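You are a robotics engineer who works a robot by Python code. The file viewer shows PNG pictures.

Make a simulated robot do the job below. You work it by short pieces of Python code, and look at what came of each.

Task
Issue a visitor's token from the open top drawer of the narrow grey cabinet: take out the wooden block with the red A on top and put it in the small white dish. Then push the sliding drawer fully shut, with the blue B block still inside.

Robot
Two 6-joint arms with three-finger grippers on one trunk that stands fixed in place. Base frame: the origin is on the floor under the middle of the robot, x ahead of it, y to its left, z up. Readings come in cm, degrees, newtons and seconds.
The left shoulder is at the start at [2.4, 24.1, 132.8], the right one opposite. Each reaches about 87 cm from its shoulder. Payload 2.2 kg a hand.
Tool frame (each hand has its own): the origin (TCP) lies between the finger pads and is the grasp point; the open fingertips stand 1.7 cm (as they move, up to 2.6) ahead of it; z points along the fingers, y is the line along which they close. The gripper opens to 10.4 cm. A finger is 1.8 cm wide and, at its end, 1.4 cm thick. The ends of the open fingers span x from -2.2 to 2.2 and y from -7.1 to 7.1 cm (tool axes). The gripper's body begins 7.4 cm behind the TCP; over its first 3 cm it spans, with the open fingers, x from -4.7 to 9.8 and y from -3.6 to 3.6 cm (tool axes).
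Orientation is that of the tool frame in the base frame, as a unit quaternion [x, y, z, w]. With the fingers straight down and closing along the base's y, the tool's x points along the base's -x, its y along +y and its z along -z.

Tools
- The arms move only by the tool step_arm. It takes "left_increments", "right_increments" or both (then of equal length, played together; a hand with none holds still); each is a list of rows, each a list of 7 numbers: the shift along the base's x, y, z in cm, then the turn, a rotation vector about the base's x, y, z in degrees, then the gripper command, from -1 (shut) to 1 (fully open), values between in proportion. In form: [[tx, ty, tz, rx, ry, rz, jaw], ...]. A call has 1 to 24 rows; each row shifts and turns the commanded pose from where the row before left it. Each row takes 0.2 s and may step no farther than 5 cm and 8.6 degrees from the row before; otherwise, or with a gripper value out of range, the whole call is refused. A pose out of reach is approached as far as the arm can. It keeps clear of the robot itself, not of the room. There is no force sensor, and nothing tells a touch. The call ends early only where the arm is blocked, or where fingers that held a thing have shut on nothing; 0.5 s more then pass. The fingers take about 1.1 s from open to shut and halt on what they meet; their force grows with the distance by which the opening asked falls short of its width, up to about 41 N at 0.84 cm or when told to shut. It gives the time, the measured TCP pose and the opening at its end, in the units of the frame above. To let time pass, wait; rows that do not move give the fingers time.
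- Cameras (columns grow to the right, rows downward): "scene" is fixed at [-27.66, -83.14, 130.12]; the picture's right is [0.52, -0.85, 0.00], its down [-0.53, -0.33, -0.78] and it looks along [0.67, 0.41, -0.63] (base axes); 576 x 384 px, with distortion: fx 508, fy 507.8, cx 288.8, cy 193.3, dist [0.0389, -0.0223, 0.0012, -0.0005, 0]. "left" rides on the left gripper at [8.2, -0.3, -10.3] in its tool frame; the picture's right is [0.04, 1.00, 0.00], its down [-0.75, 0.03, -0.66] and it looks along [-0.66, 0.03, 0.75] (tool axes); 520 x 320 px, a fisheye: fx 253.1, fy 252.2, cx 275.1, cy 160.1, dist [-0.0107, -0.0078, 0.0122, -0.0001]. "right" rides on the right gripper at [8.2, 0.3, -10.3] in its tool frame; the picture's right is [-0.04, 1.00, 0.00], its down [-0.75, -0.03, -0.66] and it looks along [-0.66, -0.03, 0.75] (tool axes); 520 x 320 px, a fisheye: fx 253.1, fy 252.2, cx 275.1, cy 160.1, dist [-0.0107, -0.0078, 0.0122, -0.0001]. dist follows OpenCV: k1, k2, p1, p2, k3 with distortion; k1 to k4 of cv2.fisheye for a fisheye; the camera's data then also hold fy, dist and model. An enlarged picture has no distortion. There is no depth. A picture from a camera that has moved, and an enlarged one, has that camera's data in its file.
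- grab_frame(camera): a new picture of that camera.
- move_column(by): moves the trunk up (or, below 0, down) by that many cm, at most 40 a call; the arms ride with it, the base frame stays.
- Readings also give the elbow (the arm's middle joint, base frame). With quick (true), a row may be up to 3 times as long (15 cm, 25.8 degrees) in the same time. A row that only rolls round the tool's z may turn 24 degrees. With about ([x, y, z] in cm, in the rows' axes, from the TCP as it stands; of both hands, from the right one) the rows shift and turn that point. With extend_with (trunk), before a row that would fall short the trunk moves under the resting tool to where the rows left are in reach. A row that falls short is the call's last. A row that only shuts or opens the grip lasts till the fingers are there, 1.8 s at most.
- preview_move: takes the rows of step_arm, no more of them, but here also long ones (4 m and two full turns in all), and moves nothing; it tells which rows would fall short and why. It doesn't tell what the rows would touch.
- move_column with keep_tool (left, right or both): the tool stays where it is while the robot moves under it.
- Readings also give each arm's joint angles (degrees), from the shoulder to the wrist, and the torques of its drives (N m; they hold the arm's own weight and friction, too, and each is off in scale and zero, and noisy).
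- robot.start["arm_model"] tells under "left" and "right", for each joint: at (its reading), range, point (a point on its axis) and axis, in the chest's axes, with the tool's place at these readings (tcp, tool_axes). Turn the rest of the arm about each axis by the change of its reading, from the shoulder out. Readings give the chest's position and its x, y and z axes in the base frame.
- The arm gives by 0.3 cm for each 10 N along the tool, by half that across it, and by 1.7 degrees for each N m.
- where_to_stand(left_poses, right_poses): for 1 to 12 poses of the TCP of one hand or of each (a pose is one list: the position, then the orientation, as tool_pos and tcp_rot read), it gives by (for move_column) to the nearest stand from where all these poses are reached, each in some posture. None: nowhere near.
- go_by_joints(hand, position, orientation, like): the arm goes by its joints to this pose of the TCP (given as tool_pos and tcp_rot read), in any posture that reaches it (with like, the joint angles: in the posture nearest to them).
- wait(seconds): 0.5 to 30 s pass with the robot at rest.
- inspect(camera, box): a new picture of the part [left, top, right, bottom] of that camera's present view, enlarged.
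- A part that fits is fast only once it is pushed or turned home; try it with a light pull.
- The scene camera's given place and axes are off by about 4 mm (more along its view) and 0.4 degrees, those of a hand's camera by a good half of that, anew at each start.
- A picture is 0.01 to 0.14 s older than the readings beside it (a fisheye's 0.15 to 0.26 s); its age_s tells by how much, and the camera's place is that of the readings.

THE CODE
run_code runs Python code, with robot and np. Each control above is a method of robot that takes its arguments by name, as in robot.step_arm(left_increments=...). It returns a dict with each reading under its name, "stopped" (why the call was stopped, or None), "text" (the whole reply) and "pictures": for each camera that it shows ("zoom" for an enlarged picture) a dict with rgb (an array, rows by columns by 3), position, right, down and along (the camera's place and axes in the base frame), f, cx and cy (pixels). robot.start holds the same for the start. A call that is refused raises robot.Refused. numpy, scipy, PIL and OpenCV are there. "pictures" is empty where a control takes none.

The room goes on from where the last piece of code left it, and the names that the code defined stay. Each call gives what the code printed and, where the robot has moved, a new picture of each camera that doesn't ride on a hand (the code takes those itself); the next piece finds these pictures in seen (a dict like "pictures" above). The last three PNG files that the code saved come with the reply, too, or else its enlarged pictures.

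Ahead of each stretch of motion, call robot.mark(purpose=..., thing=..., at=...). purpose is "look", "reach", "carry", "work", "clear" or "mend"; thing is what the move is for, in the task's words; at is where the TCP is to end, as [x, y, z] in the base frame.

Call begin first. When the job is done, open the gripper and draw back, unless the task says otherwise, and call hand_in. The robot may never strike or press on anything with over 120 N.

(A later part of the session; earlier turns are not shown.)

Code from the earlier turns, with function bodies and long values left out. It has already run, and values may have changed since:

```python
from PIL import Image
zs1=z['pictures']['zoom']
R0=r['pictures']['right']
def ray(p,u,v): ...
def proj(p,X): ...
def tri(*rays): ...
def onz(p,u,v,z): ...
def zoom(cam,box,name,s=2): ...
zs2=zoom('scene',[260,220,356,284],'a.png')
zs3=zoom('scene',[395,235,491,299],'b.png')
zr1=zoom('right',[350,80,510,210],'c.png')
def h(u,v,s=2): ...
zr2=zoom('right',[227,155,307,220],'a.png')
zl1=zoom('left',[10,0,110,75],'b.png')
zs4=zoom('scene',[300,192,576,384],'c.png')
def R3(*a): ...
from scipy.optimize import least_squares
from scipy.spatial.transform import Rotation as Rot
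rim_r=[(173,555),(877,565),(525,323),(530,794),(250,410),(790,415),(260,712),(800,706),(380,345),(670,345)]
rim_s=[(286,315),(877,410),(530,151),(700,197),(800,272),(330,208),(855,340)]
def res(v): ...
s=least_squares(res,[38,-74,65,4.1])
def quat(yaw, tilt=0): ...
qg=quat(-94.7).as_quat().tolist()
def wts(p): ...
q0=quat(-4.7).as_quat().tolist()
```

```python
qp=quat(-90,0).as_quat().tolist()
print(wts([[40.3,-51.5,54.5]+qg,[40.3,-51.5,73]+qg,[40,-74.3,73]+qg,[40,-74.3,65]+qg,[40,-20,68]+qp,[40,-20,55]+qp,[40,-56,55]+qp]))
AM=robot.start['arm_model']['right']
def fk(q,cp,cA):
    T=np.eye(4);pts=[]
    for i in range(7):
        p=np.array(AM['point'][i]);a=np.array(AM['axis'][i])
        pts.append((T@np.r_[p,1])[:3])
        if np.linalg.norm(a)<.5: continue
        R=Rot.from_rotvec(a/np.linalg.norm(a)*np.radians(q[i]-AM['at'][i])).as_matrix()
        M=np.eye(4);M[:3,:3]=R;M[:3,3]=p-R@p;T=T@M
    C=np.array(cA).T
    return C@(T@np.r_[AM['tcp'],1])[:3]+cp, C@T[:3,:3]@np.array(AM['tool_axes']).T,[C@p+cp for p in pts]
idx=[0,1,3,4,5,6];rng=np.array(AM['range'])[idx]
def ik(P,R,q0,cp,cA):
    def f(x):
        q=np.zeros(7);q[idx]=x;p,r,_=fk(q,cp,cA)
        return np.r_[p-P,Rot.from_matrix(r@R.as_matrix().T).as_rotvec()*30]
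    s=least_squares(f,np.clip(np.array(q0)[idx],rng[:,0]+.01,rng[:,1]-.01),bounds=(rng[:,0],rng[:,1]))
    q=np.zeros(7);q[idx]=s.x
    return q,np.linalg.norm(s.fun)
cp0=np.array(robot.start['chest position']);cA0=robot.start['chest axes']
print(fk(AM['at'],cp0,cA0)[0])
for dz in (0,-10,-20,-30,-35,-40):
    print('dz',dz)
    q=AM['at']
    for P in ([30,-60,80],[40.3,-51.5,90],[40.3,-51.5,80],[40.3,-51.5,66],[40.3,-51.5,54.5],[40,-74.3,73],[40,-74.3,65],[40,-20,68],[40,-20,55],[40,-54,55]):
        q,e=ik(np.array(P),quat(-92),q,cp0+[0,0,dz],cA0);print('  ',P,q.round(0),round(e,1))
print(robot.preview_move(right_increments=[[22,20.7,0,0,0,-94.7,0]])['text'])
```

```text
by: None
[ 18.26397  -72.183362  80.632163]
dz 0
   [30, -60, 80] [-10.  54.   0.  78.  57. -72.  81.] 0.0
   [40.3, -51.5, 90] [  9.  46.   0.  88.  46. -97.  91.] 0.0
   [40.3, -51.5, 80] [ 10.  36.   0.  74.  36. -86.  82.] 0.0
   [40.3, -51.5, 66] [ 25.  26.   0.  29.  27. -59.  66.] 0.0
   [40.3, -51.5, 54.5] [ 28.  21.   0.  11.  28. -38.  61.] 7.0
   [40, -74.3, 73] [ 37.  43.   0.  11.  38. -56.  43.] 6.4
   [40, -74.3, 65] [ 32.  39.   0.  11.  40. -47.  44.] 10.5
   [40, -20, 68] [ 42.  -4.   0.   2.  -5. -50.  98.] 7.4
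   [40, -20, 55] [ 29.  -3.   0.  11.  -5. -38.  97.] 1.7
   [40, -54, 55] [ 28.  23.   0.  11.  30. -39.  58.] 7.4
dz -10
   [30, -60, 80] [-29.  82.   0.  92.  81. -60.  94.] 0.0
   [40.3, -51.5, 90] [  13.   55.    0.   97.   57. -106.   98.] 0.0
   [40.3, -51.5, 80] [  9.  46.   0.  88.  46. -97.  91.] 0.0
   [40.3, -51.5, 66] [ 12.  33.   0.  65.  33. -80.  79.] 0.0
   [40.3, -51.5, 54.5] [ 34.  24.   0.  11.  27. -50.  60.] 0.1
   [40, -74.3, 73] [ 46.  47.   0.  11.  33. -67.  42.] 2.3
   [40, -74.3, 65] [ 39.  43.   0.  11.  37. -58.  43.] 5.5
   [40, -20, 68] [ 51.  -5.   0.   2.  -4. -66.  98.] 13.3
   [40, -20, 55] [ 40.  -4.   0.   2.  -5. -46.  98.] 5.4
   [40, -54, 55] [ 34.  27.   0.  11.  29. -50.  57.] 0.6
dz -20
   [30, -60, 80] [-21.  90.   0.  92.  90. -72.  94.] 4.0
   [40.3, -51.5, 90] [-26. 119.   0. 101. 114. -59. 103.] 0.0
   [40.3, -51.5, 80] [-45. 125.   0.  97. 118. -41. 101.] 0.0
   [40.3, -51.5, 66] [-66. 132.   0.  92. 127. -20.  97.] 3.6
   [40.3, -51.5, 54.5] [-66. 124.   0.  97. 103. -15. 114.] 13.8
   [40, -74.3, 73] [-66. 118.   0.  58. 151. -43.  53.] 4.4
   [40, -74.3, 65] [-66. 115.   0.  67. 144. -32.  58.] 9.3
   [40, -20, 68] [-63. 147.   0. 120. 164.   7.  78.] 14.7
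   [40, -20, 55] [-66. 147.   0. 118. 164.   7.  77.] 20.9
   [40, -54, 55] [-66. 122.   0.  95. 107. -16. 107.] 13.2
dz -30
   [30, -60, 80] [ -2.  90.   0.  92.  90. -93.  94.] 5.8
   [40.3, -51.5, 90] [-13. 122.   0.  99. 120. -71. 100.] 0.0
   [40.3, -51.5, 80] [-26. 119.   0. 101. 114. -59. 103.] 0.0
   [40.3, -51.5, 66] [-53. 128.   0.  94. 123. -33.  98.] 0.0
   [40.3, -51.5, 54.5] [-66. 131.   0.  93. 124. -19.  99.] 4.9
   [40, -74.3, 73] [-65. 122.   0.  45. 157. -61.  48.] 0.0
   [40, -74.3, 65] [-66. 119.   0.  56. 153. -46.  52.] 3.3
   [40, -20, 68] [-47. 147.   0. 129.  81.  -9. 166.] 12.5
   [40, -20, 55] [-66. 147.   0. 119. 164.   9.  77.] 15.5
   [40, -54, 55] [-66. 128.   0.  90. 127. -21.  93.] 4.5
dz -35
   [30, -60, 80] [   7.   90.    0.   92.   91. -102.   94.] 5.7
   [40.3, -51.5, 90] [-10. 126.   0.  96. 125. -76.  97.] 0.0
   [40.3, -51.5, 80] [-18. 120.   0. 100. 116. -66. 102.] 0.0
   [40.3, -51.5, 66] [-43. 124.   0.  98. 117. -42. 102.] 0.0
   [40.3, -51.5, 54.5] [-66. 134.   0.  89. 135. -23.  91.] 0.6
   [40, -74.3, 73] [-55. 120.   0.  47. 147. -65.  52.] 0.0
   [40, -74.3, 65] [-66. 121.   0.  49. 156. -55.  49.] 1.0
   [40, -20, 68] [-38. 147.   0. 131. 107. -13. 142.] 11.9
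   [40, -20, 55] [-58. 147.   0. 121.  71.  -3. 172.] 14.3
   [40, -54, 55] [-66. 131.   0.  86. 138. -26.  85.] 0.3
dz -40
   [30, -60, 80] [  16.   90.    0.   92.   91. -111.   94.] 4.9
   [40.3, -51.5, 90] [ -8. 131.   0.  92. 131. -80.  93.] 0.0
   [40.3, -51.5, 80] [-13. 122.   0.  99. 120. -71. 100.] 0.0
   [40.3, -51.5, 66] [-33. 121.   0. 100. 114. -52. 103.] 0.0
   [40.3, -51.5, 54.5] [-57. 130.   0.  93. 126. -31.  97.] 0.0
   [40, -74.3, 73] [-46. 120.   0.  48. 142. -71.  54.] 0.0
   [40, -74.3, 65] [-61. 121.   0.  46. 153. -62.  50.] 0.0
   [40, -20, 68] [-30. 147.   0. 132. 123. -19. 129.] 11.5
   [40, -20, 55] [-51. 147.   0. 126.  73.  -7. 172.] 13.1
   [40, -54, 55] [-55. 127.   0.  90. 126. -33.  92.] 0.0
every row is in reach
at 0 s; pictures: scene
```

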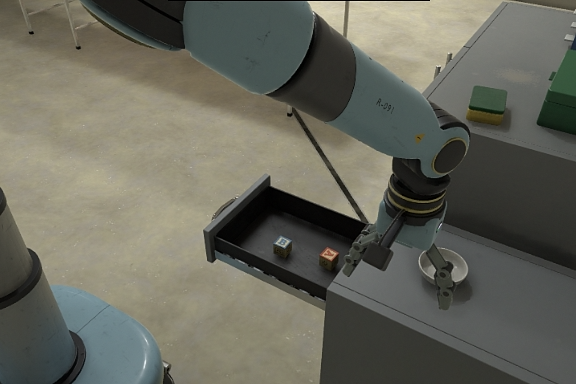

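```python
def ikb(P,R,cp,cA):
    best=None
    for s in ([10,36,0,74,36,-86,82],[25,26,0,40,27,-59,66],[10,0,0,74,0,-86,90]):
        q,e=ik(np.array(P,float),R,s,cp,cA)
        if best is None or e<best[1]-1e-3: best=(q,e)
    return best
for dz in (-15,-20,-25,-30,-35,-40):
    print('dz',dz)
    for P in ([40.3,-51.5,72],[40.3,-51.5,54.5],[40,-74.3,72],[40,-74.3,65],[40,-20,68],[40,-20,55],[40,-54,55]):
        q,e=ikb(P,quat(-92),cp0+[0,0,dz],cA0);print('  ',P,q.round(0),round(e,1))
G=[40.3,-51.5,54.5]+qg;D=[40,-74.3,65]+qg
print(wts([G,D]),wts([G,D,[40.3,-51.5,72]+qg,[40,-74.3,72]+qg]))
for P in ([40,-20,68],[40,-20,55],[40,-22,64],[40,-22,56],[32,-24,56],[48,-24,56],[40,-35,56]):
    print(P,wts([D,P+qp]),wts([G,P+qp]))
print(robot.preview_move(right_increments=[[22,20.7,0,0,0,-94.7,0],[0,0,-7,0,0,0,0],[0,0,-7,0,0,0,0],[0,0,-12,0,0,0,0]])['text'])
```

```text
dz -15
   [40.3, -51.5, 72] [  9.  43.   0.  85.  42. -94.  88.] 0.0
   [40.3, -51.5, 54.5] [ 18.  28.   0.  47.  29. -69.  72.] 0.0
   [40, -74.3, 72] [ 50.  48.   0.  11.  31. -72.  42.] 1.0
   [40, -74.3, 65] [ 43.  46.   0.  11.  35. -64.  43.] 3.4
   [40, -20, 68] [   6.   -7.    0.   99.   -8. -104.   91.] 0.0
   [40, -20, 55] [  7.  -5.   0.  74.  -5. -81.  93.] 0.0
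   [40, -54, 55] [ 19.  30.   0.  43.  31. -68.  69.] 0.0
dz -20
   [40.3, -51.5, 72] [  9.  48.   0.  91.  48. -99.  92.] 0.0
   [40.3, -51.5, 54.5] [ 13.  32.   0.  62.  32. -78.  77.] 0.0
   [40, -74.3, 72] [ 45.  51.   0.  25.  35. -83.  47.] 0.0
   [40, -74.3, 65] [ 48.  48.   0.  11.  32. -70.  42.] 1.6
   [40, -20, 68] [   8.   -8.    0.  106.   -9. -113.   90.] 0.0
   [40, -20, 55] [  6.  -6.   0.  85.  -6. -90.  92.] 0.0
   [40, -54, 55] [ 14.  34.   0.  59.  34. -77.  75.] 0.0
dz -25
   [40.3, -51.5, 72] [  11.   52.    0.   95.   53. -103.   96.] 0.0
   [40.3, -51.5, 54.5] [ 10.  36.   0.  73.  36. -85.  82.] 0.0
   [40, -74.3, 72] [ 40.  55.   0.  38.  39. -92.  51.] 0.0
   [40, -74.3, 65] [ 53.  49.   0.  11.  29. -76.  42.] 0.1
   [40, -20, 68] [   9.  -11.    0.  111.  -14. -115.   87.] 2.6
   [40, -20, 55] [  6.  -7.   0.  94.  -7. -99.  91.] 0.0
   [40, -54, 55] [ 11.  38.   0.  70.  38. -84.  80.] 0.0
dz -30
   [40.3, -51.5, 72] [  14.   57.    0.   98.   59. -108.   99.] 0.0
   [40.3, -51.5, 54.5] [  9.  40.   0.  81.  40. -91.  86.] 0.0
   [40, -74.3, 72] [ 41.  58.   0.  44.  41. -99.  54.] 0.0
   [40, -74.3, 65] [ 41.  54.   0.  34.  38. -89.  50.] 0.0
   [40, -20, 68] [   8.  -21.    0.  118.  -28. -115.   79.] 5.6
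   [40, -20, 55] [   7.   -8.    0.  102.   -8. -108.   90.] 0.0
   [40, -54, 55] [  9.  43.   0.  78.  43. -90.  84.] 0.0
dz -35
   [40.3, -51.5, 72] [  19.   60.    0.  100.   63. -113.  101.] 0.0
   [40.3, -51.5, 54.5] [  9.  45.   0.  88.  45. -96.  90.] 0.0
   [40, -74.3, 72] [  44.   60.    0.   47.   40. -105.   55.] 0.0
   [40, -74.3, 65] [ 40.  57.   0.  42.  41. -96.  53.] 0.0
   [40, -20, 68] [   9.  -23.    0.  121.  -32. -115.   76.] 8.2
   [40, -20, 55] [   9.   -9.    0.  108.  -10. -115.   89.] 0.6
   [40, -54, 55] [  9.  48.   0.  85.  48. -95.  88.] 0.0
dz -40
   [40.3, -51.5, 72] [  22.   64.    0.  102.   69. -115.  104.] 0.8
   [40.3, -51.5, 54.5] [  10.   50.    0.   93.   51. -101.   94.] 0.0
   [40, -74.3, 72] [  51.   60.    0.   48.   37. -111.   54.] 0.0
   [40, -74.3, 65] [  43.   59.    0.   46.   41. -102.   54.] 0.0
   [40, -20, 68] [  11.  -23.    0.  124.  -33. -115.   74.] 11.2
   [40, -20, 55] [   8.  -14.    0.  114.  -18. -115.   85.] 3.9
   [40, -54, 55] [ 10.  53.   0.  90.  53. -99.  92.] 0.0
by: -40.0 by: -30.0
[40, -20, 68] by: None by: None
[40, -20, 55] by: None by: -20.0
[40, -22, 64] by: None by: -20.0
[40, -22, 56] by: -30.0 by: -30.0
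[32, -24, 56] by: -30.0 by: -30.0
[48, -24, 56] by: -30.0 by: -30.0
[40, -35, 56] by: -40.0 by: -30.0
right hand would fall short: row 4 (row 4: the arm is stretched; short by 10.0 cm and 0.0 degrees; the last pose is in reach with the trunk moved by -20.0 cm; with extend_with the robot looks for a place from which the rows are in reach)
at 0 s; pictures: scene
```

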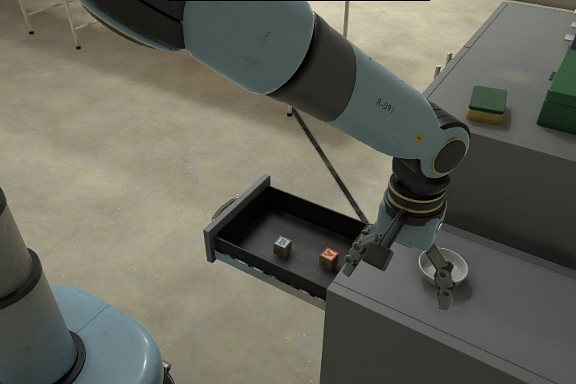

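```python
cur=dict(P=np.array(robot.start['right_tool_pos']),R=Rot.from_quat(robot.start['right_tcp_rot']),j=1.0)
def jaw(w): return w/10.4*2-1
def show(r):
    print({k:r[k] for k in ('stopped','time','right_tool_pos','right_tcp_rot','right_width','right_joint angles','right_joint torques','right_elbow','chest position','chest axes') if k in r})
def mk(Ps,Rs,js):
    rows=[];p=cur['P'];R=cur['R']
    for P,Q,j in zip(Ps,Rs,js):
        rows.append([*map(float,P-p),*map(float,(Q*R.inv()).as_rotvec(degrees=True)),float(j)]);p=P;R=Q
    return rows
def line(P,R,j,n):
    t=np.arange(1,n+1)/n;s=0.5*t+0.5*(3*t*t-2*t**3)
    rv=(R*cur['R'].inv()).as_rotvec()
    return [cur['P']+(np.array(P)-cur['P'])*a for a in s],[Rot.from_rotvec(rv*a)*cur['R'] for a in s],[cur['j']+(j-cur['j'])*a for a in s]
def go(Ps,Rs,js,**kw):
    global last
    last=robot.step_arm(right_increments=mk(Ps,Rs,js),**kw)
    cur.update(P=np.array(Ps[-1]),R=Rs[-1],j=js[-1]);show(last);return last
def cam(name,c='right'):
    p=robot.grab_frame(camera=c)['pictures'][c];hh,w=p['rgb'].shape[:2]
    Image.fromarray(p['rgb']).resize((w*2,hh*2),Image.LANCZOS).save(name);return p
robot.mark(purpose='reach',thing='wooden block with the red A',at=[40.3,-51.5,55.2])
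go(*line([40.3,-51.3,82],quat(-94.7),jaw(5.5),15))
R1=cam('a.png')
u,v=proj(R1,[40.3,-51.5,53]);print(u,v)
zr3=zoom('right',[int(u-40),max(0,int(v-60)),int(u+40),max(0,int(v-60))+80],'b.png')
u,v=proj(R1,[40,-74.3,63]);print(u,v)
zr4=zoom('right',[int(u-40),int(v-40),int(u+40),int(v+40)],'c.png')
```

```text
{'stopped': None, 'time': 3.6, 'right_tool_pos': [40.35, -51.25, 82.11], 'right_tcp_rot': [0.736, 0.677, -0.003, -0.001], 'right_width': 5.41, 'right_joint angles': [9.4, 37.8, 0.0, 77.5, 37.2, -89.0, 87.2], 'right_joint torques': [10.57, 12.22, 0.15, 5.57, 0.15, -0.06, -0.05], 'right_elbow': [9.54, -45.33, 106.58], 'chest position': [0.34, -0.01, 132.86], 'chest axes': [[0.9999, 0.0, -0.0154], [0.0, 1.0, 0.0002], [0.0154, -0.0002, 0.9999]]}
275.81169560797264 33.29114702137822
b.png (520, 520, 3) 1237.7 260.4 927.5
290.4165952787765 184.74303561138635
c.png (520, 520, 3) 1583.6 161.4 102.7
at 4 s; pictures: scene, a.png, b.png, c.png
```

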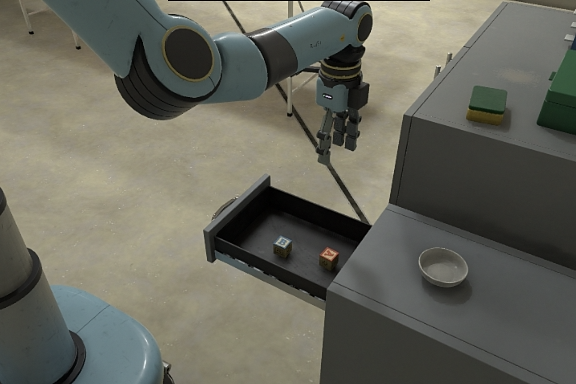

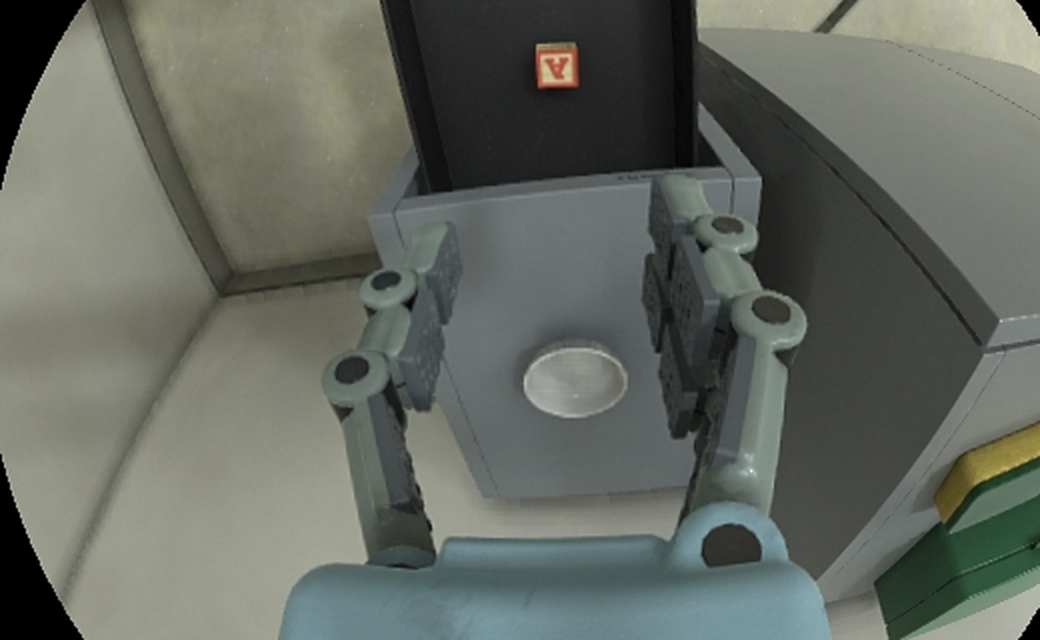

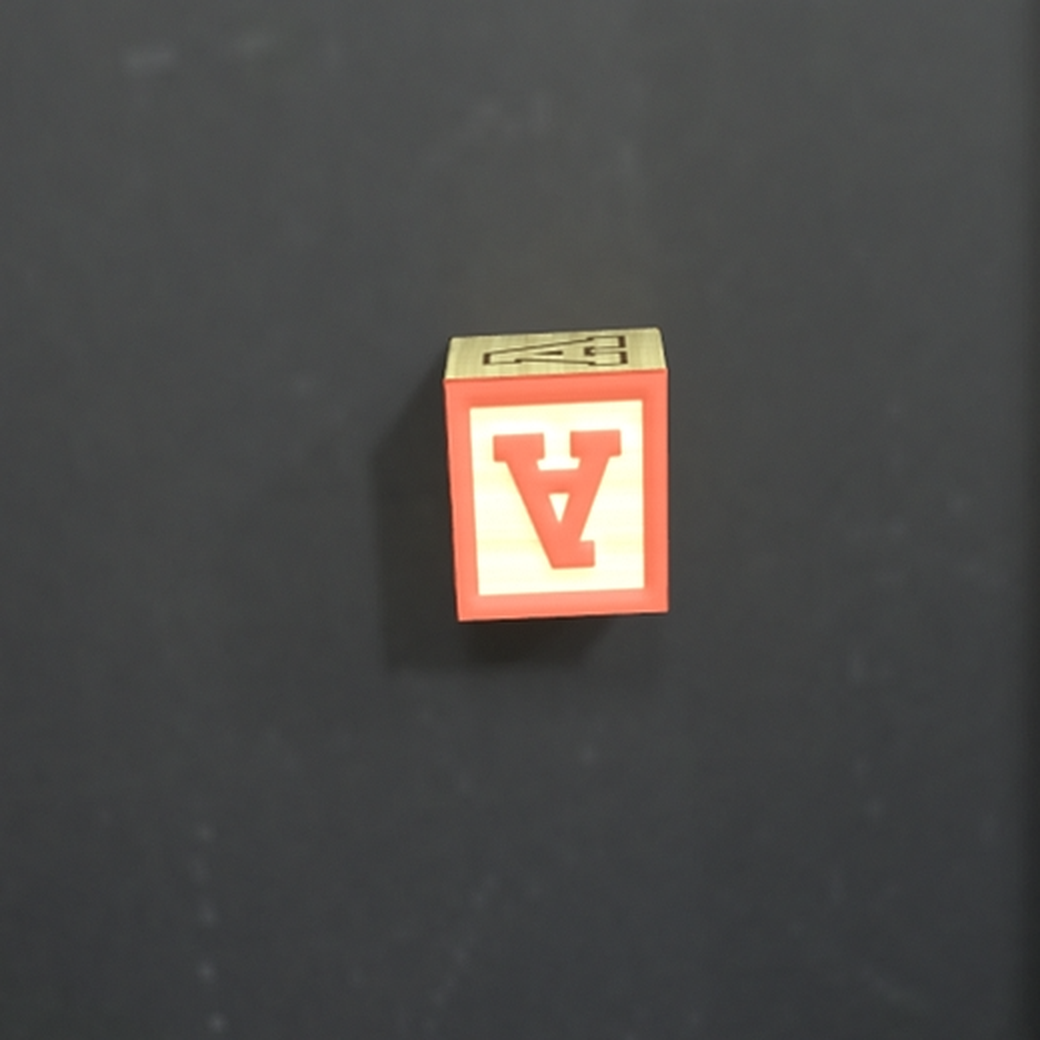

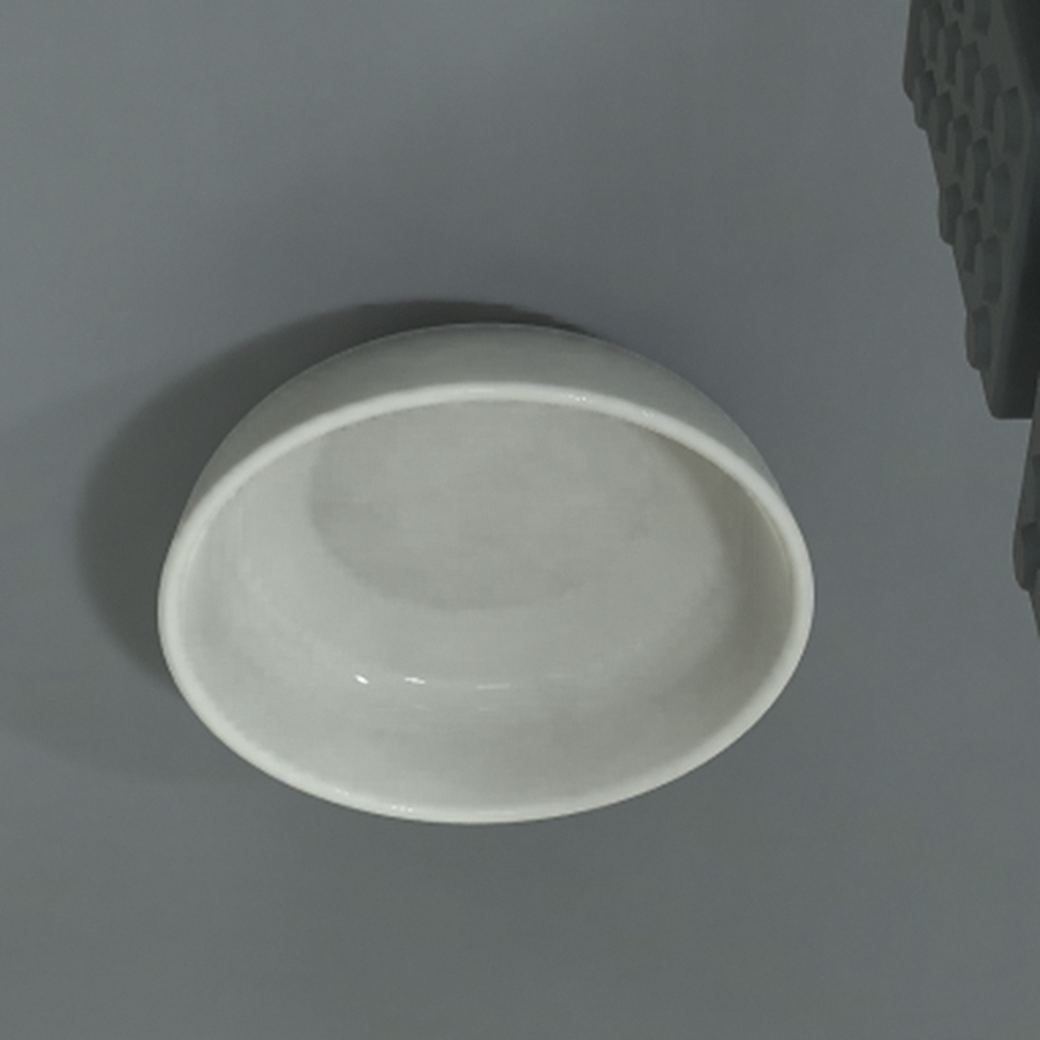

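```python
Ac=[R3((zs2,h(*a)),(zr3,h(*b))) for a,b in zip([(714,422),(806,325),(947,395),(856,494)],[(443,379),(667,369),(668,611),(458,621)])]
print(Ac,np.mean([a[0] for a in Ac],0))
print([onz(zr3,*h(*b),54.35) for b in [(443,379),(667,369),(668,611),(458,621)]])
rim_r2=[(158,610),(815,595),(485,382),(475,824),(250,457),(740,457),(235,742),(735,735)]
def res(v):
    out=[]
    for p,pts in((zr2,rim_r),(zr4,rim_r2),(zs3,rim_s)):
        for q in pts:
            o,d=ray(p,*h(*q));X=o+d*(v[2]-o[2])/d[2];out.append((np.hypot(X[0]-v[0],X[1]-v[1])-v[3])*(0.4 if p is zs3 else 1))
    return out
s=least_squares(res,[38,-74,65,4.1]);print(s.x.round(2),np.round(s.fun,2))
print('floor',R3((zr2,h(535,440)),(zr4,h(482,493))))
print('corner',R3((zs1,(377,310)),(zr1,h(127,392)),(R1,h(368,215))),R3((R0,h(697,449)),(R1,h(761,176)),(seen['scene'],(388,203))))
print('neighbour corner',R3((R1,h(997,319)),(seen['scene'],(404,115))))
zs6=zoom('scene',[290,100,395,170],'a.png')
zs7=zoom('scene',[395,235,491,299],'b.png')
zr5=zoom('right',[150,70,420,260],'c.png')
```

```text
[(array([ 39.34, -49.84,  53.89]), [0.0, 0.0]), (array([ 42.35, -50.08,  53.83]), [0.03, 0.03]), (array([ 42.08, -53.05,  53.9 ]), [0.07, 0.07]), (array([ 39.08, -52.81,  53.96]), [0.06, 0.06])] [ 40.7125 -51.445   53.895 ]
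[array([ 39.36, -49.76,  54.35]), array([ 42.36, -50.01,  54.35]), array([ 42.11, -52.99,  54.35]), array([ 39.14, -52.75,  54.35])]
[ 39.5  -74.32  64.7    4.25] [ 0.06  0.02  0.01  0.05  0.01 -0.08  0.09 -0.01 -0.02  0.02  0.    0.07
  0.01  0.12 -0.05  0.05 -0.05 -0.    0.13 -0.16 -0.1  -0.22 -0.28  0.07
 -0.23]
floor (array([ 39.53, -74.3 ,  62.45]), [0.05, 0.05])
corner (array([ 26.13, -58.2 ,  61.45]), [0.04, 0.06, 0.1]) (array([ 54.08, -58.19,  61.41]), [0.19, 0.11, 0.29])
neighbour corner (array([ 60.44, -56.54,  79.17]), [0.37, 0.37])
a.png (384, 576, 3) 2788.9 -6.6 511.9
b.png (384, 576, 3) 3054.8 -635.0 -249.2
c.png (520, 520, 3) 409.6 236.1 249.1
at 4 s; pictures: a.png, b.png, c.png
```

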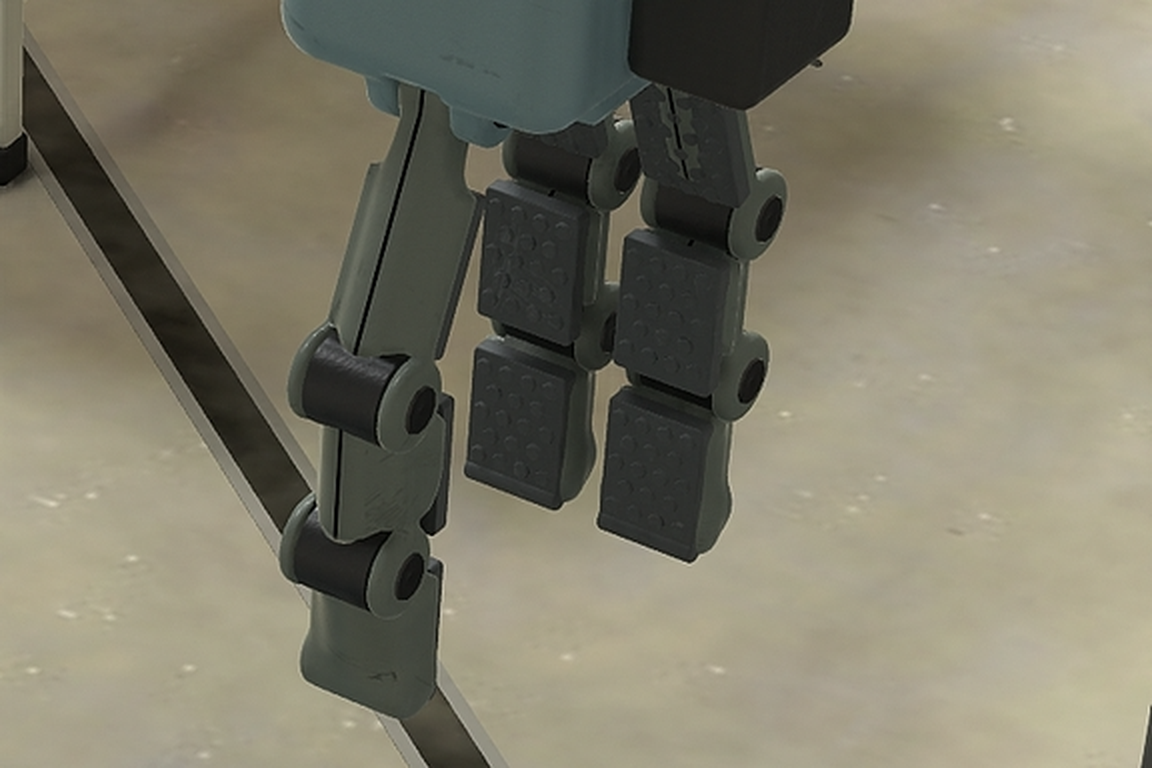

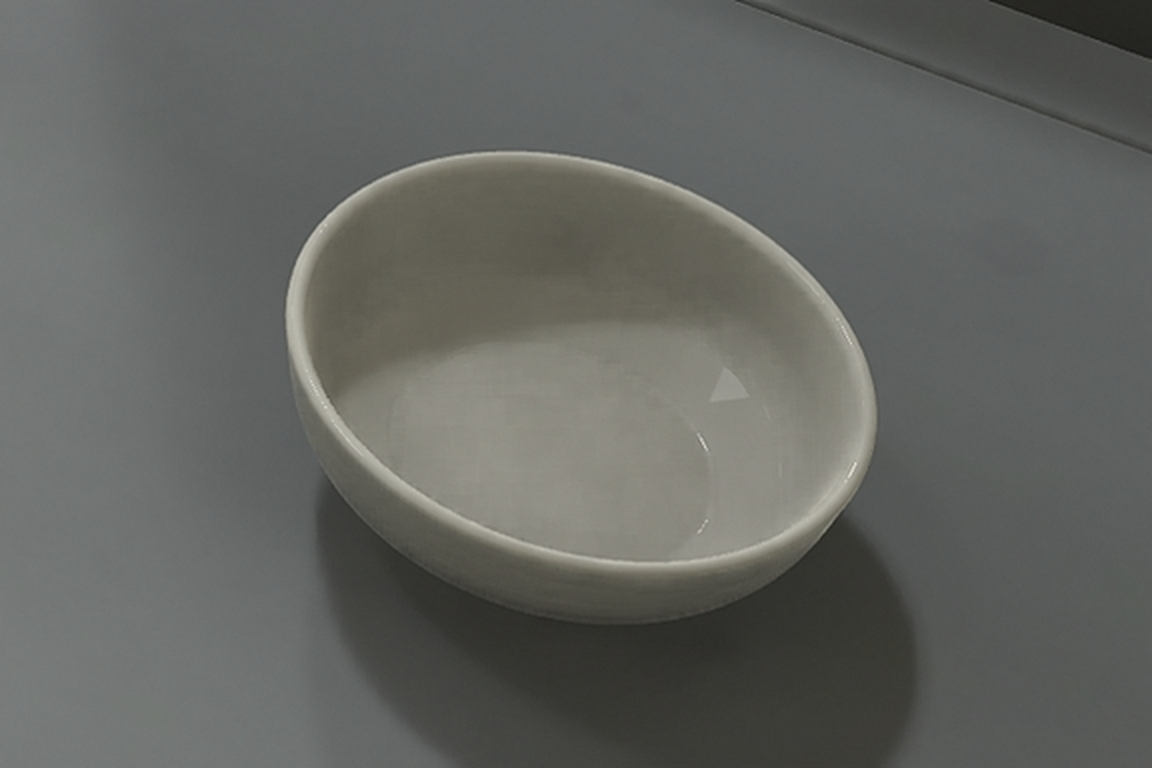

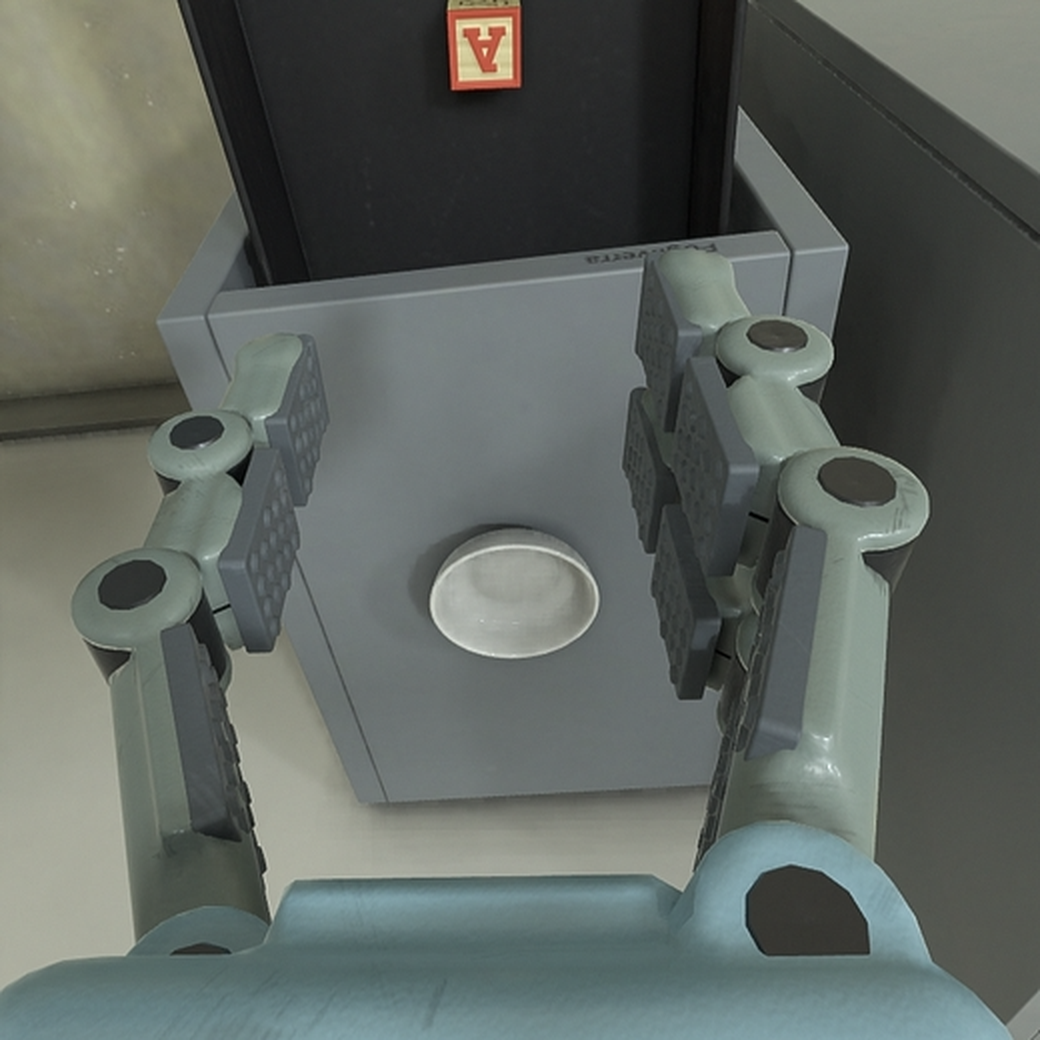

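```python
def tool(r): return np.array(r['right_tool_pos']),Rot.from_quat(r['right_tcp_rot'])
def on_tool(p,q,r,ax,val):
    P,R=tool(r);o,d=ray(p,*q);o=R.inv().apply(o-P);d=R.inv().apply(d);return (o+d*(val-o[ax])/d[ax]).round(2)
for q in [(464,474),(557,509),(597,526),(694,562),(612,392)]: print(on_tool(zs6,h(*q),last,1,2.7))
for q in [(645,255),(636,345),(630,390),(622,466)]: print('hc',on_tool(zr5,h(*q),last,1,2.7))
for q in [(313,337),(329,420)]: print('hc thumb',on_tool(zr5,h(*q),last,1,-2.7))
robot.mark(purpose='reach',thing='wooden block with the red A',at=[40.7,-51.4,55.1])
last=robot.move_column(by=-22);show(last)
cur['P']=cur['P']+[0,0,-22]
R2=cam('a.png')
u,v=proj(R2,[40.7,-51.45,53.5]);print(u,v)
zr6=zoom('right',[int(u-70),max(0,int(v-70)),int(u+70),max(0,int(v-70))+140],'b.png')
zs8=zoom('scene',[270,190,405,280],'c.png')
```

```text
[2.2  2.7  2.86]
[0.39 2.7  2.85]
[-0.38  2.7   2.89]
[-2.22  2.7   2.87]
[-0.46  2.7   0.29]
hc [3.01 2.7  1.02]
hc [1.52 2.7  1.01]
hc [0.61 2.7  1.13]
hc [-1.04  2.7   1.17]
hc thumb [ 1.07 -2.7   2.44]
hc thumb [-0.72 -2.7   2.45]
{'stopped': None, 'time': 6.9, 'right_tool_pos': [40.39, -51.37, 60.17], 'right_tcp_rot': [0.736, 0.677, -0.002, -0.001], 'right_width': 5.41, 'right_joint angles': [9.1, 41.5, 0.0, 83.4, 41.4, -87.7, 90.4], 'right_joint torques': [9.45, 12.08, -0.29, 4.18, 0.05, -0.1, -0.05], 'right_elbow': [9.17, -46.86, 84.97], 'chest position': [3.09, -0.08, 110.86], 'chest axes': [[0.993, 0.0, -0.1181], [0.0, 1.0, 0.0002], [0.1181, -0.0002, 0.993]]}
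279.61962552398165 94.27080100382946
b.png (520, 520, 3) 813.5 244.5 506.8
c.png (384, 576, 3) 2168.0 80.5 14.3
at 7 s; pictures: scene, a.png, b.png, c.png
```

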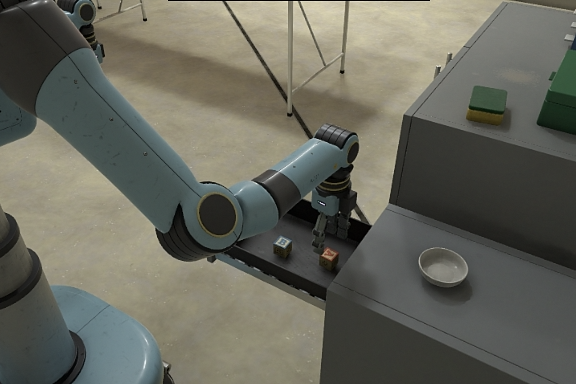

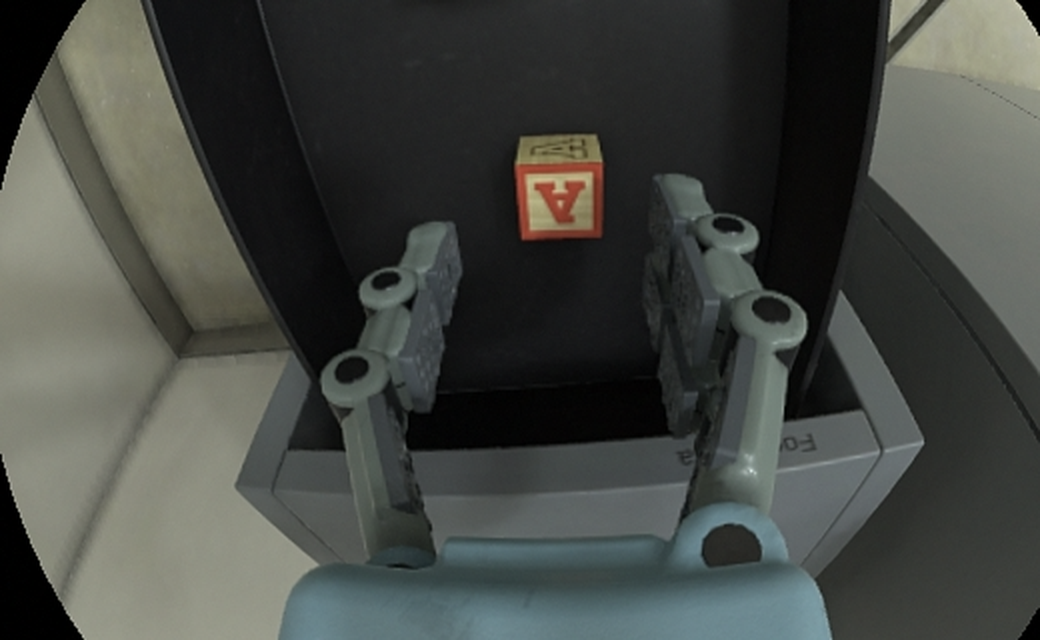

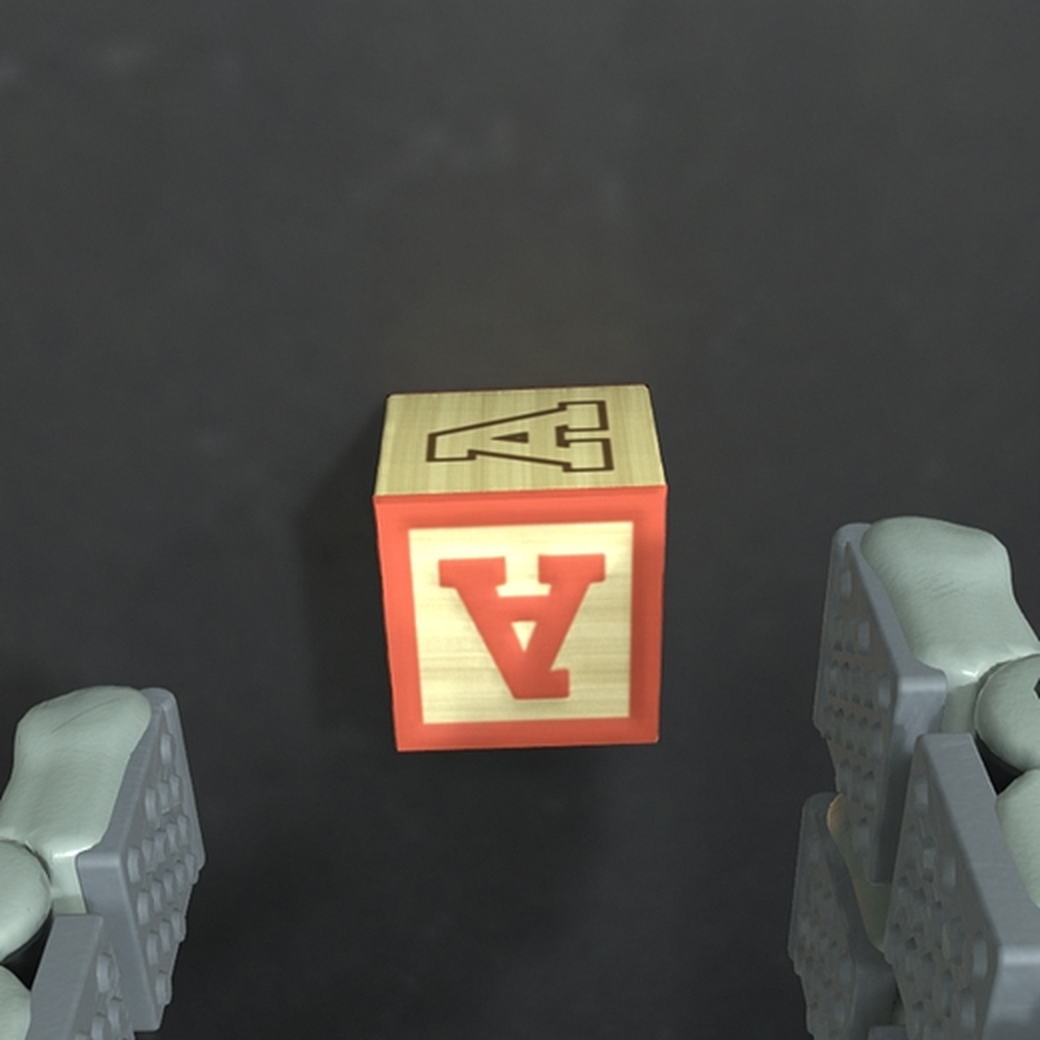

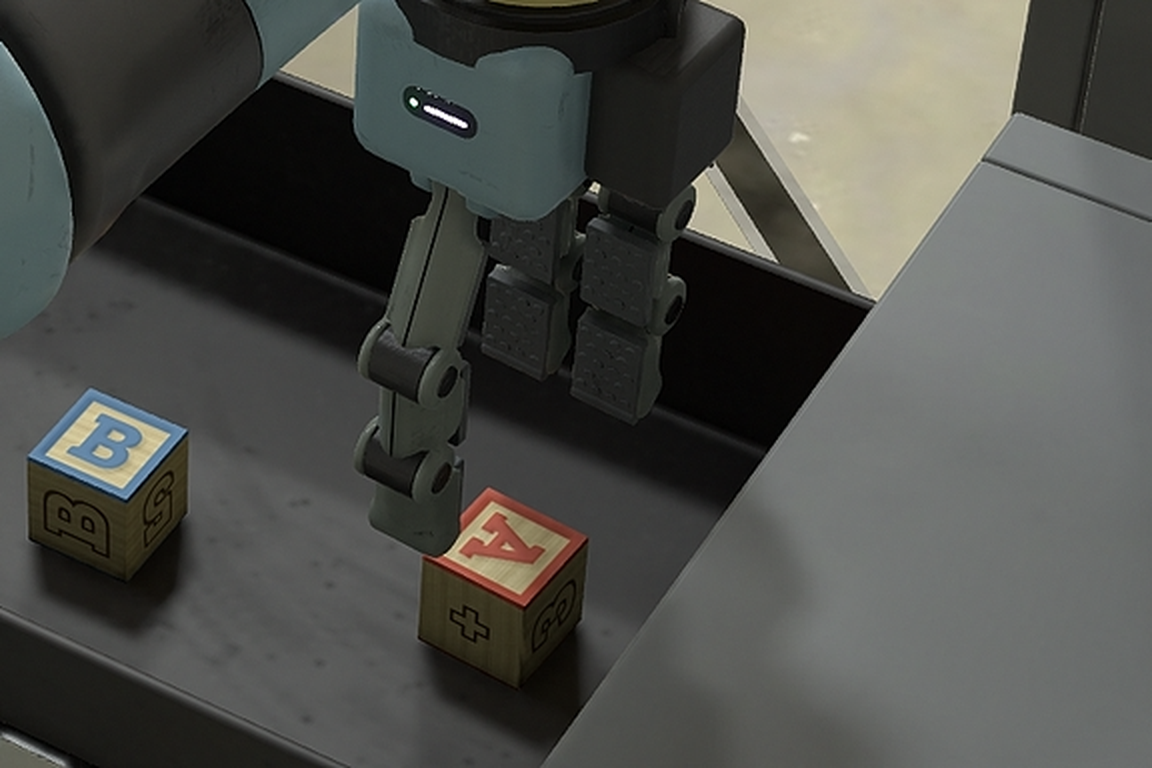

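```python
c6=[(373,496),(667,485),(659,742),(397,751)]
c3=[(443,379),(667,369),(668,611),(458,621)]
cs=[(714,422),(806,325),(947,395),(856,494)]
for nm,ls in (('hh',[(zr3,c3),(zr6,c6)]),('sh',[(zs2,cs),(zr6,c6)])):
    Ac=[R3(*[(p,h(*c[i])) for p,c in ls]) for i in range(4)];print(nm,Ac,np.mean([a[0] for a in Ac],0))
for zt in (53.8,54,54.2,54.4):
  A=[onz(zr6,*h(*q),zt) for q in c6]
  print(zt,np.mean(A,0),[np.linalg.norm(A[i]-A[i-1]).round(2) for i in range(4)],np.degrees(np.arctan2(*(A[1]-A[0]+A[2]-A[3])[[1,0]])), A[0],onz(zr6,*h(388,394),zt-3))
print(robot.preview_move(right_increments=[[0.2,0,-5.2,0,0,0,0],[0,0,15,0,0,0,0],[-1.1,-22.9,1,0,0,4.7,0],[0,0,-4,0,0,0,0],[0,0,-1,0,0,0,0],[0,0,-1,0,0,0,0]])['text'])
for P in ([39.5,-74.3,71],[39.5,-74.3,66]): print(ikb(P,quat(-92),np.array(last['chest position']),last['chest axes']))
```

```text
hh [(array([ 39.43, -49.64,  55.06]), [0.02, 0.02]), (array([ 42.33, -49.88,  55.05]), [0.01, 0.01]), (array([ 42.09, -52.83,  54.96]), [0.01, 0.01]), (array([ 39.19, -52.6 ,  54.95]), [0.01, 0.01])] [ 40.76   -51.2375  55.005 ]
sh [(array([ 39.26, -49.98,  54.07]), [0.1, 0.1]), (array([ 42.27, -50.22,  54.03]), [0.14, 0.14]), (array([ 41.98, -53.18,  54.16]), [0.18, 0.18]), (array([ 38.99, -52.94,  54.18]), [0.15, 0.15])] [ 40.625 -51.58   54.11 ]
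53.8 [ 40.7025 -51.8675  53.8   ] [np.float64(3.15), np.float64(3.11), np.float64(3.14), np.float64(3.1)] -4.710015492106327 [ 39.28 -50.17  53.8 ] [ 39.28 -50.2   50.8 ]
54 [ 40.7125 -51.7625  54.    ] [np.float64(3.11), np.float64(3.07), np.float64(3.1), np.float64(3.06)] -4.585102378508658 [ 39.31 -50.09  54.  ] [ 39.3  -50.13  51.  ]
54.2 [ 40.725 -51.66   54.2  ] [np.float64(3.06), np.float64(3.03), np.float64(3.06), np.float64(3.03)] -4.732238142479704 [ 39.34 -50.01  54.2 ] [ 39.32 -50.06  51.2 ]
54.4 [ 40.7325 -51.5525  54.4   ] [np.float64(3.03), np.float64(3.0), np.float64(3.02), np.float64(2.99)] -4.692151083764975 [ 39.36 -49.92  54.4 ] [ 39.34 -49.99  51.4 ]
every row is in reach
(array([ 33.17055958,  57.59166528,   0.        ,  43.54031899,
        49.18187647, -87.61429296,  54.23018204]), np.float64(3.277564798432152e-14))
(array([ 38.49427841,  52.80738555,   0.        ,  31.45877913,
        43.37864079, -80.55359683,  48.46245363]), np.float64(5.4732129758242625e-14))
at 7 s; pictures: scene
```

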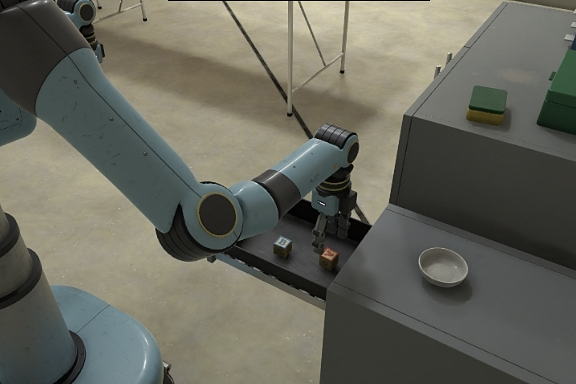

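```python
cur['P']=np.array(last['right_tool_pos'])
robot.mark(purpose='reach',thing='wooden block with the red A',at=[40.6,-51.55,55.15])
Ps,Rs,js=line([40.6,-51.55,55.15],cur['R'],jaw(5.0),5)
go(Ps+[Ps[-1]],Rs+[Rs[-1]],js+[-1])
zr7=zoom('right',[200,60,360,220],'b.png')
zs9=zoom('scene',[282,215,378,279],'c.png')
```

```text
{'stopped': None, 'time': 9.2, 'right_tool_pos': [40.57, -51.42, 55.1], 'right_tcp_rot': [0.736, 0.677, -0.003, -0.004], 'right_width': 3.06, 'right_joint angles': [11.8, 36.3, 0.0, 73.4, 36.5, -82.1, 84.9], 'right_joint torques': [10.75, 11.51, 0.19, 4.96, 0.06, -0.27, 0.01], 'right_elbow': [10.64, -44.29, 83.46], 'chest position': [3.09, -0.08, 110.85], 'chest axes': [[0.993, 0.0, -0.1181], [0.0, 1.0, 0.0001], [0.1181, -0.0001, 0.993]]}
b.png (520, 520, 3) 747.8 242.7 329.4
c.png (384, 576, 3) 3051.0 40.8 -130.0
at 9 s; pictures: scene, b.png, c.png
```

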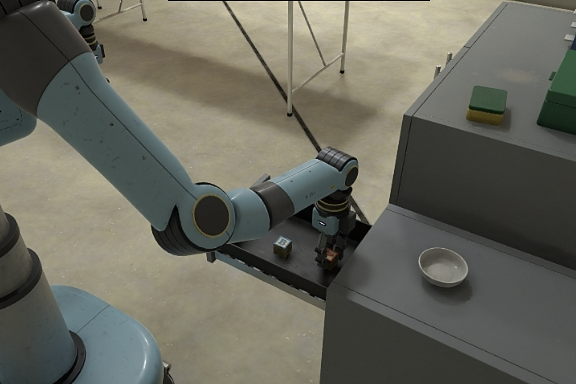

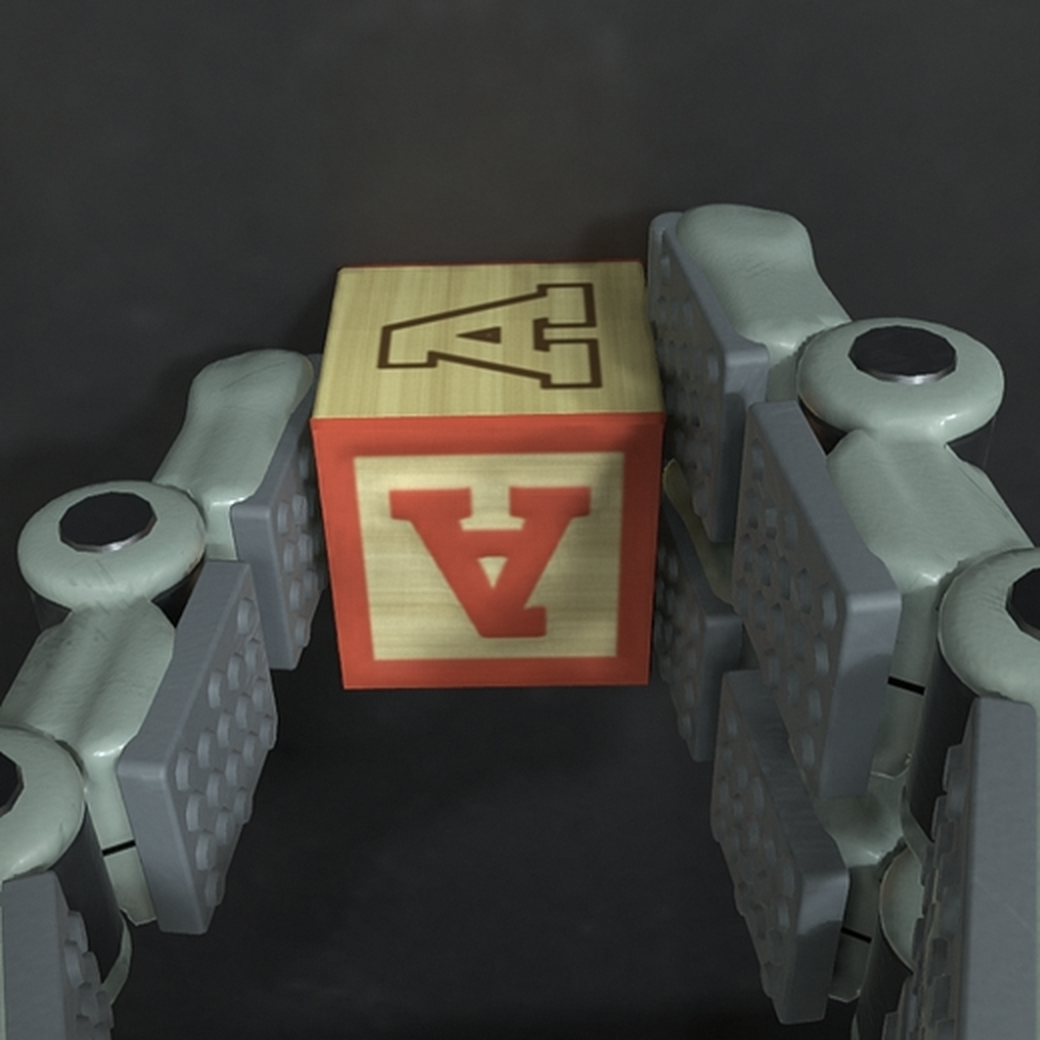

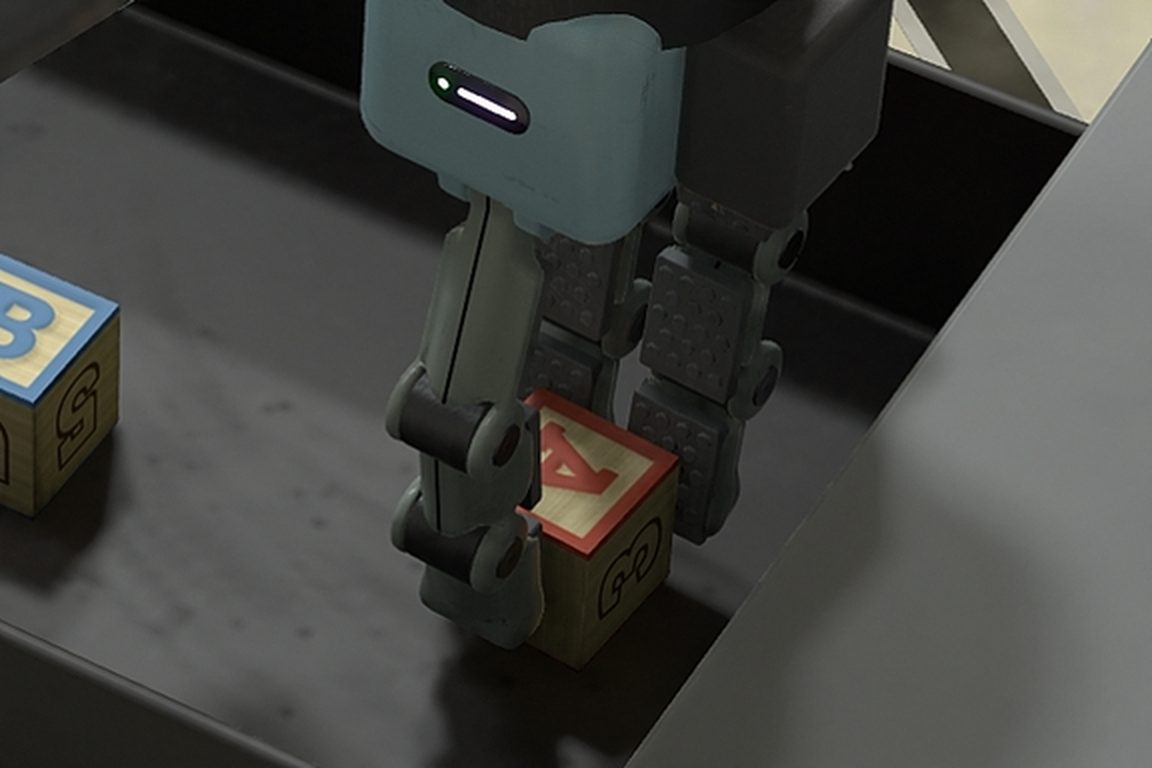

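```python
from scipy.interpolate import PchipInterpolator
def path(W,R,j,n,rs=(0,1)):
    W=np.vstack([cur['P'],np.array(W,float)]);d=np.r_[0,np.cumsum(np.linalg.norm(np.diff(W,axis=0),axis=1))];d/=d[-1]
    f=PchipInterpolator(d,W);t=np.arange(1,n+1)/n;s=0.4*t+0.6*(3*t*t-2*t**3)
    rv=(R*cur['R'].inv()).as_rotvec();a2=np.clip((s-rs[0])/(rs[1]-rs[0]),0,1)
    return list(f(s)),[Rot.from_rotvec(rv*a)*cur['R'] for a in a2],[cur['j']+(j-cur['j'])*a for a in a2]
rg=last
print([on_tool(zr7,h(*q),last,2,0.75) for q in [(311,420),(665,412),(649,684),(344,688)]])
pl=path([[40.6,-51.55,64],[40.45,-54.5,69.5],[40.1,-62,71.8],[39.6,-70,71.5],[39.35,-74.3,70]],cur['R'],-1,18)
print(np.round(pl[0],1))
robot.mark(purpose='carry',thing='wooden block with the red A, to the small white dish',at=[39.35,-74.3,66.0])
go(*pl)
zr8=zoom('right',[180,40,380,240],'b.png')
zs10=zoom('scene',[385,210,505,290],'c.png')
```

```text
[array([ 1.34, -1.42,  0.75]), array([1.31, 1.59, 0.75]), array([-1.8 ,  1.56,  0.75]), array([-1.73, -1.45,  0.75])]
[[ 40.6 -51.6  56.2]
 [ 40.6 -51.6  57.6]
 [ 40.6 -51.6  59.2]
 [ 40.6 -51.6  61.1]
 [ 40.6 -51.6  63.2]
 [ 40.6 -51.8  65.4]
 [ 40.5 -53.   67.8]
 [ 40.4 -54.6  69.6]
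 [ 40.4 -56.7  70.6]
 [ 40.2 -59.3  71.5]
 [ 40.1 -61.9  71.8]
 [ 40.  -64.3  71.8]
 [ 39.8 -66.6  71.7]
 [ 39.7 -68.7  71.6]
 [ 39.6 -70.6  71.4]
 [ 39.5 -72.1  71. ]
 [ 39.4 -73.4  70.4]
 [ 39.4 -74.3  70. ]]
{'stopped': None, 'time': 13.4, 'right_tool_pos': [39.27, -74.11, 69.87], 'right_tcp_rot': [0.736, 0.677, -0.003, -0.001], 'right_width': 3.06, 'right_joint angles': [33.1, 56.8, 0.0, 42.4, 48.4, -86.6, 56.4], 'right_joint torques': [11.85, 16.95, 0.23, 3.37, 0.03, -0.11, -0.03], 'right_elbow': [16.2, -52.65, 95.22], 'chest position': [3.08, -0.08, 110.85], 'chest axes': [[0.993, 0.0001, -0.1181], [0.0, 1.0, 0.0002], [0.1181, -0.0002, 0.993]]}
b.png (520, 520, 3) 568.0 245.4 317.9
c.png (384, 576, 3) 2442.0 -459.3 -79.5
at 13 s; pictures: scene, b.png, c.png
```

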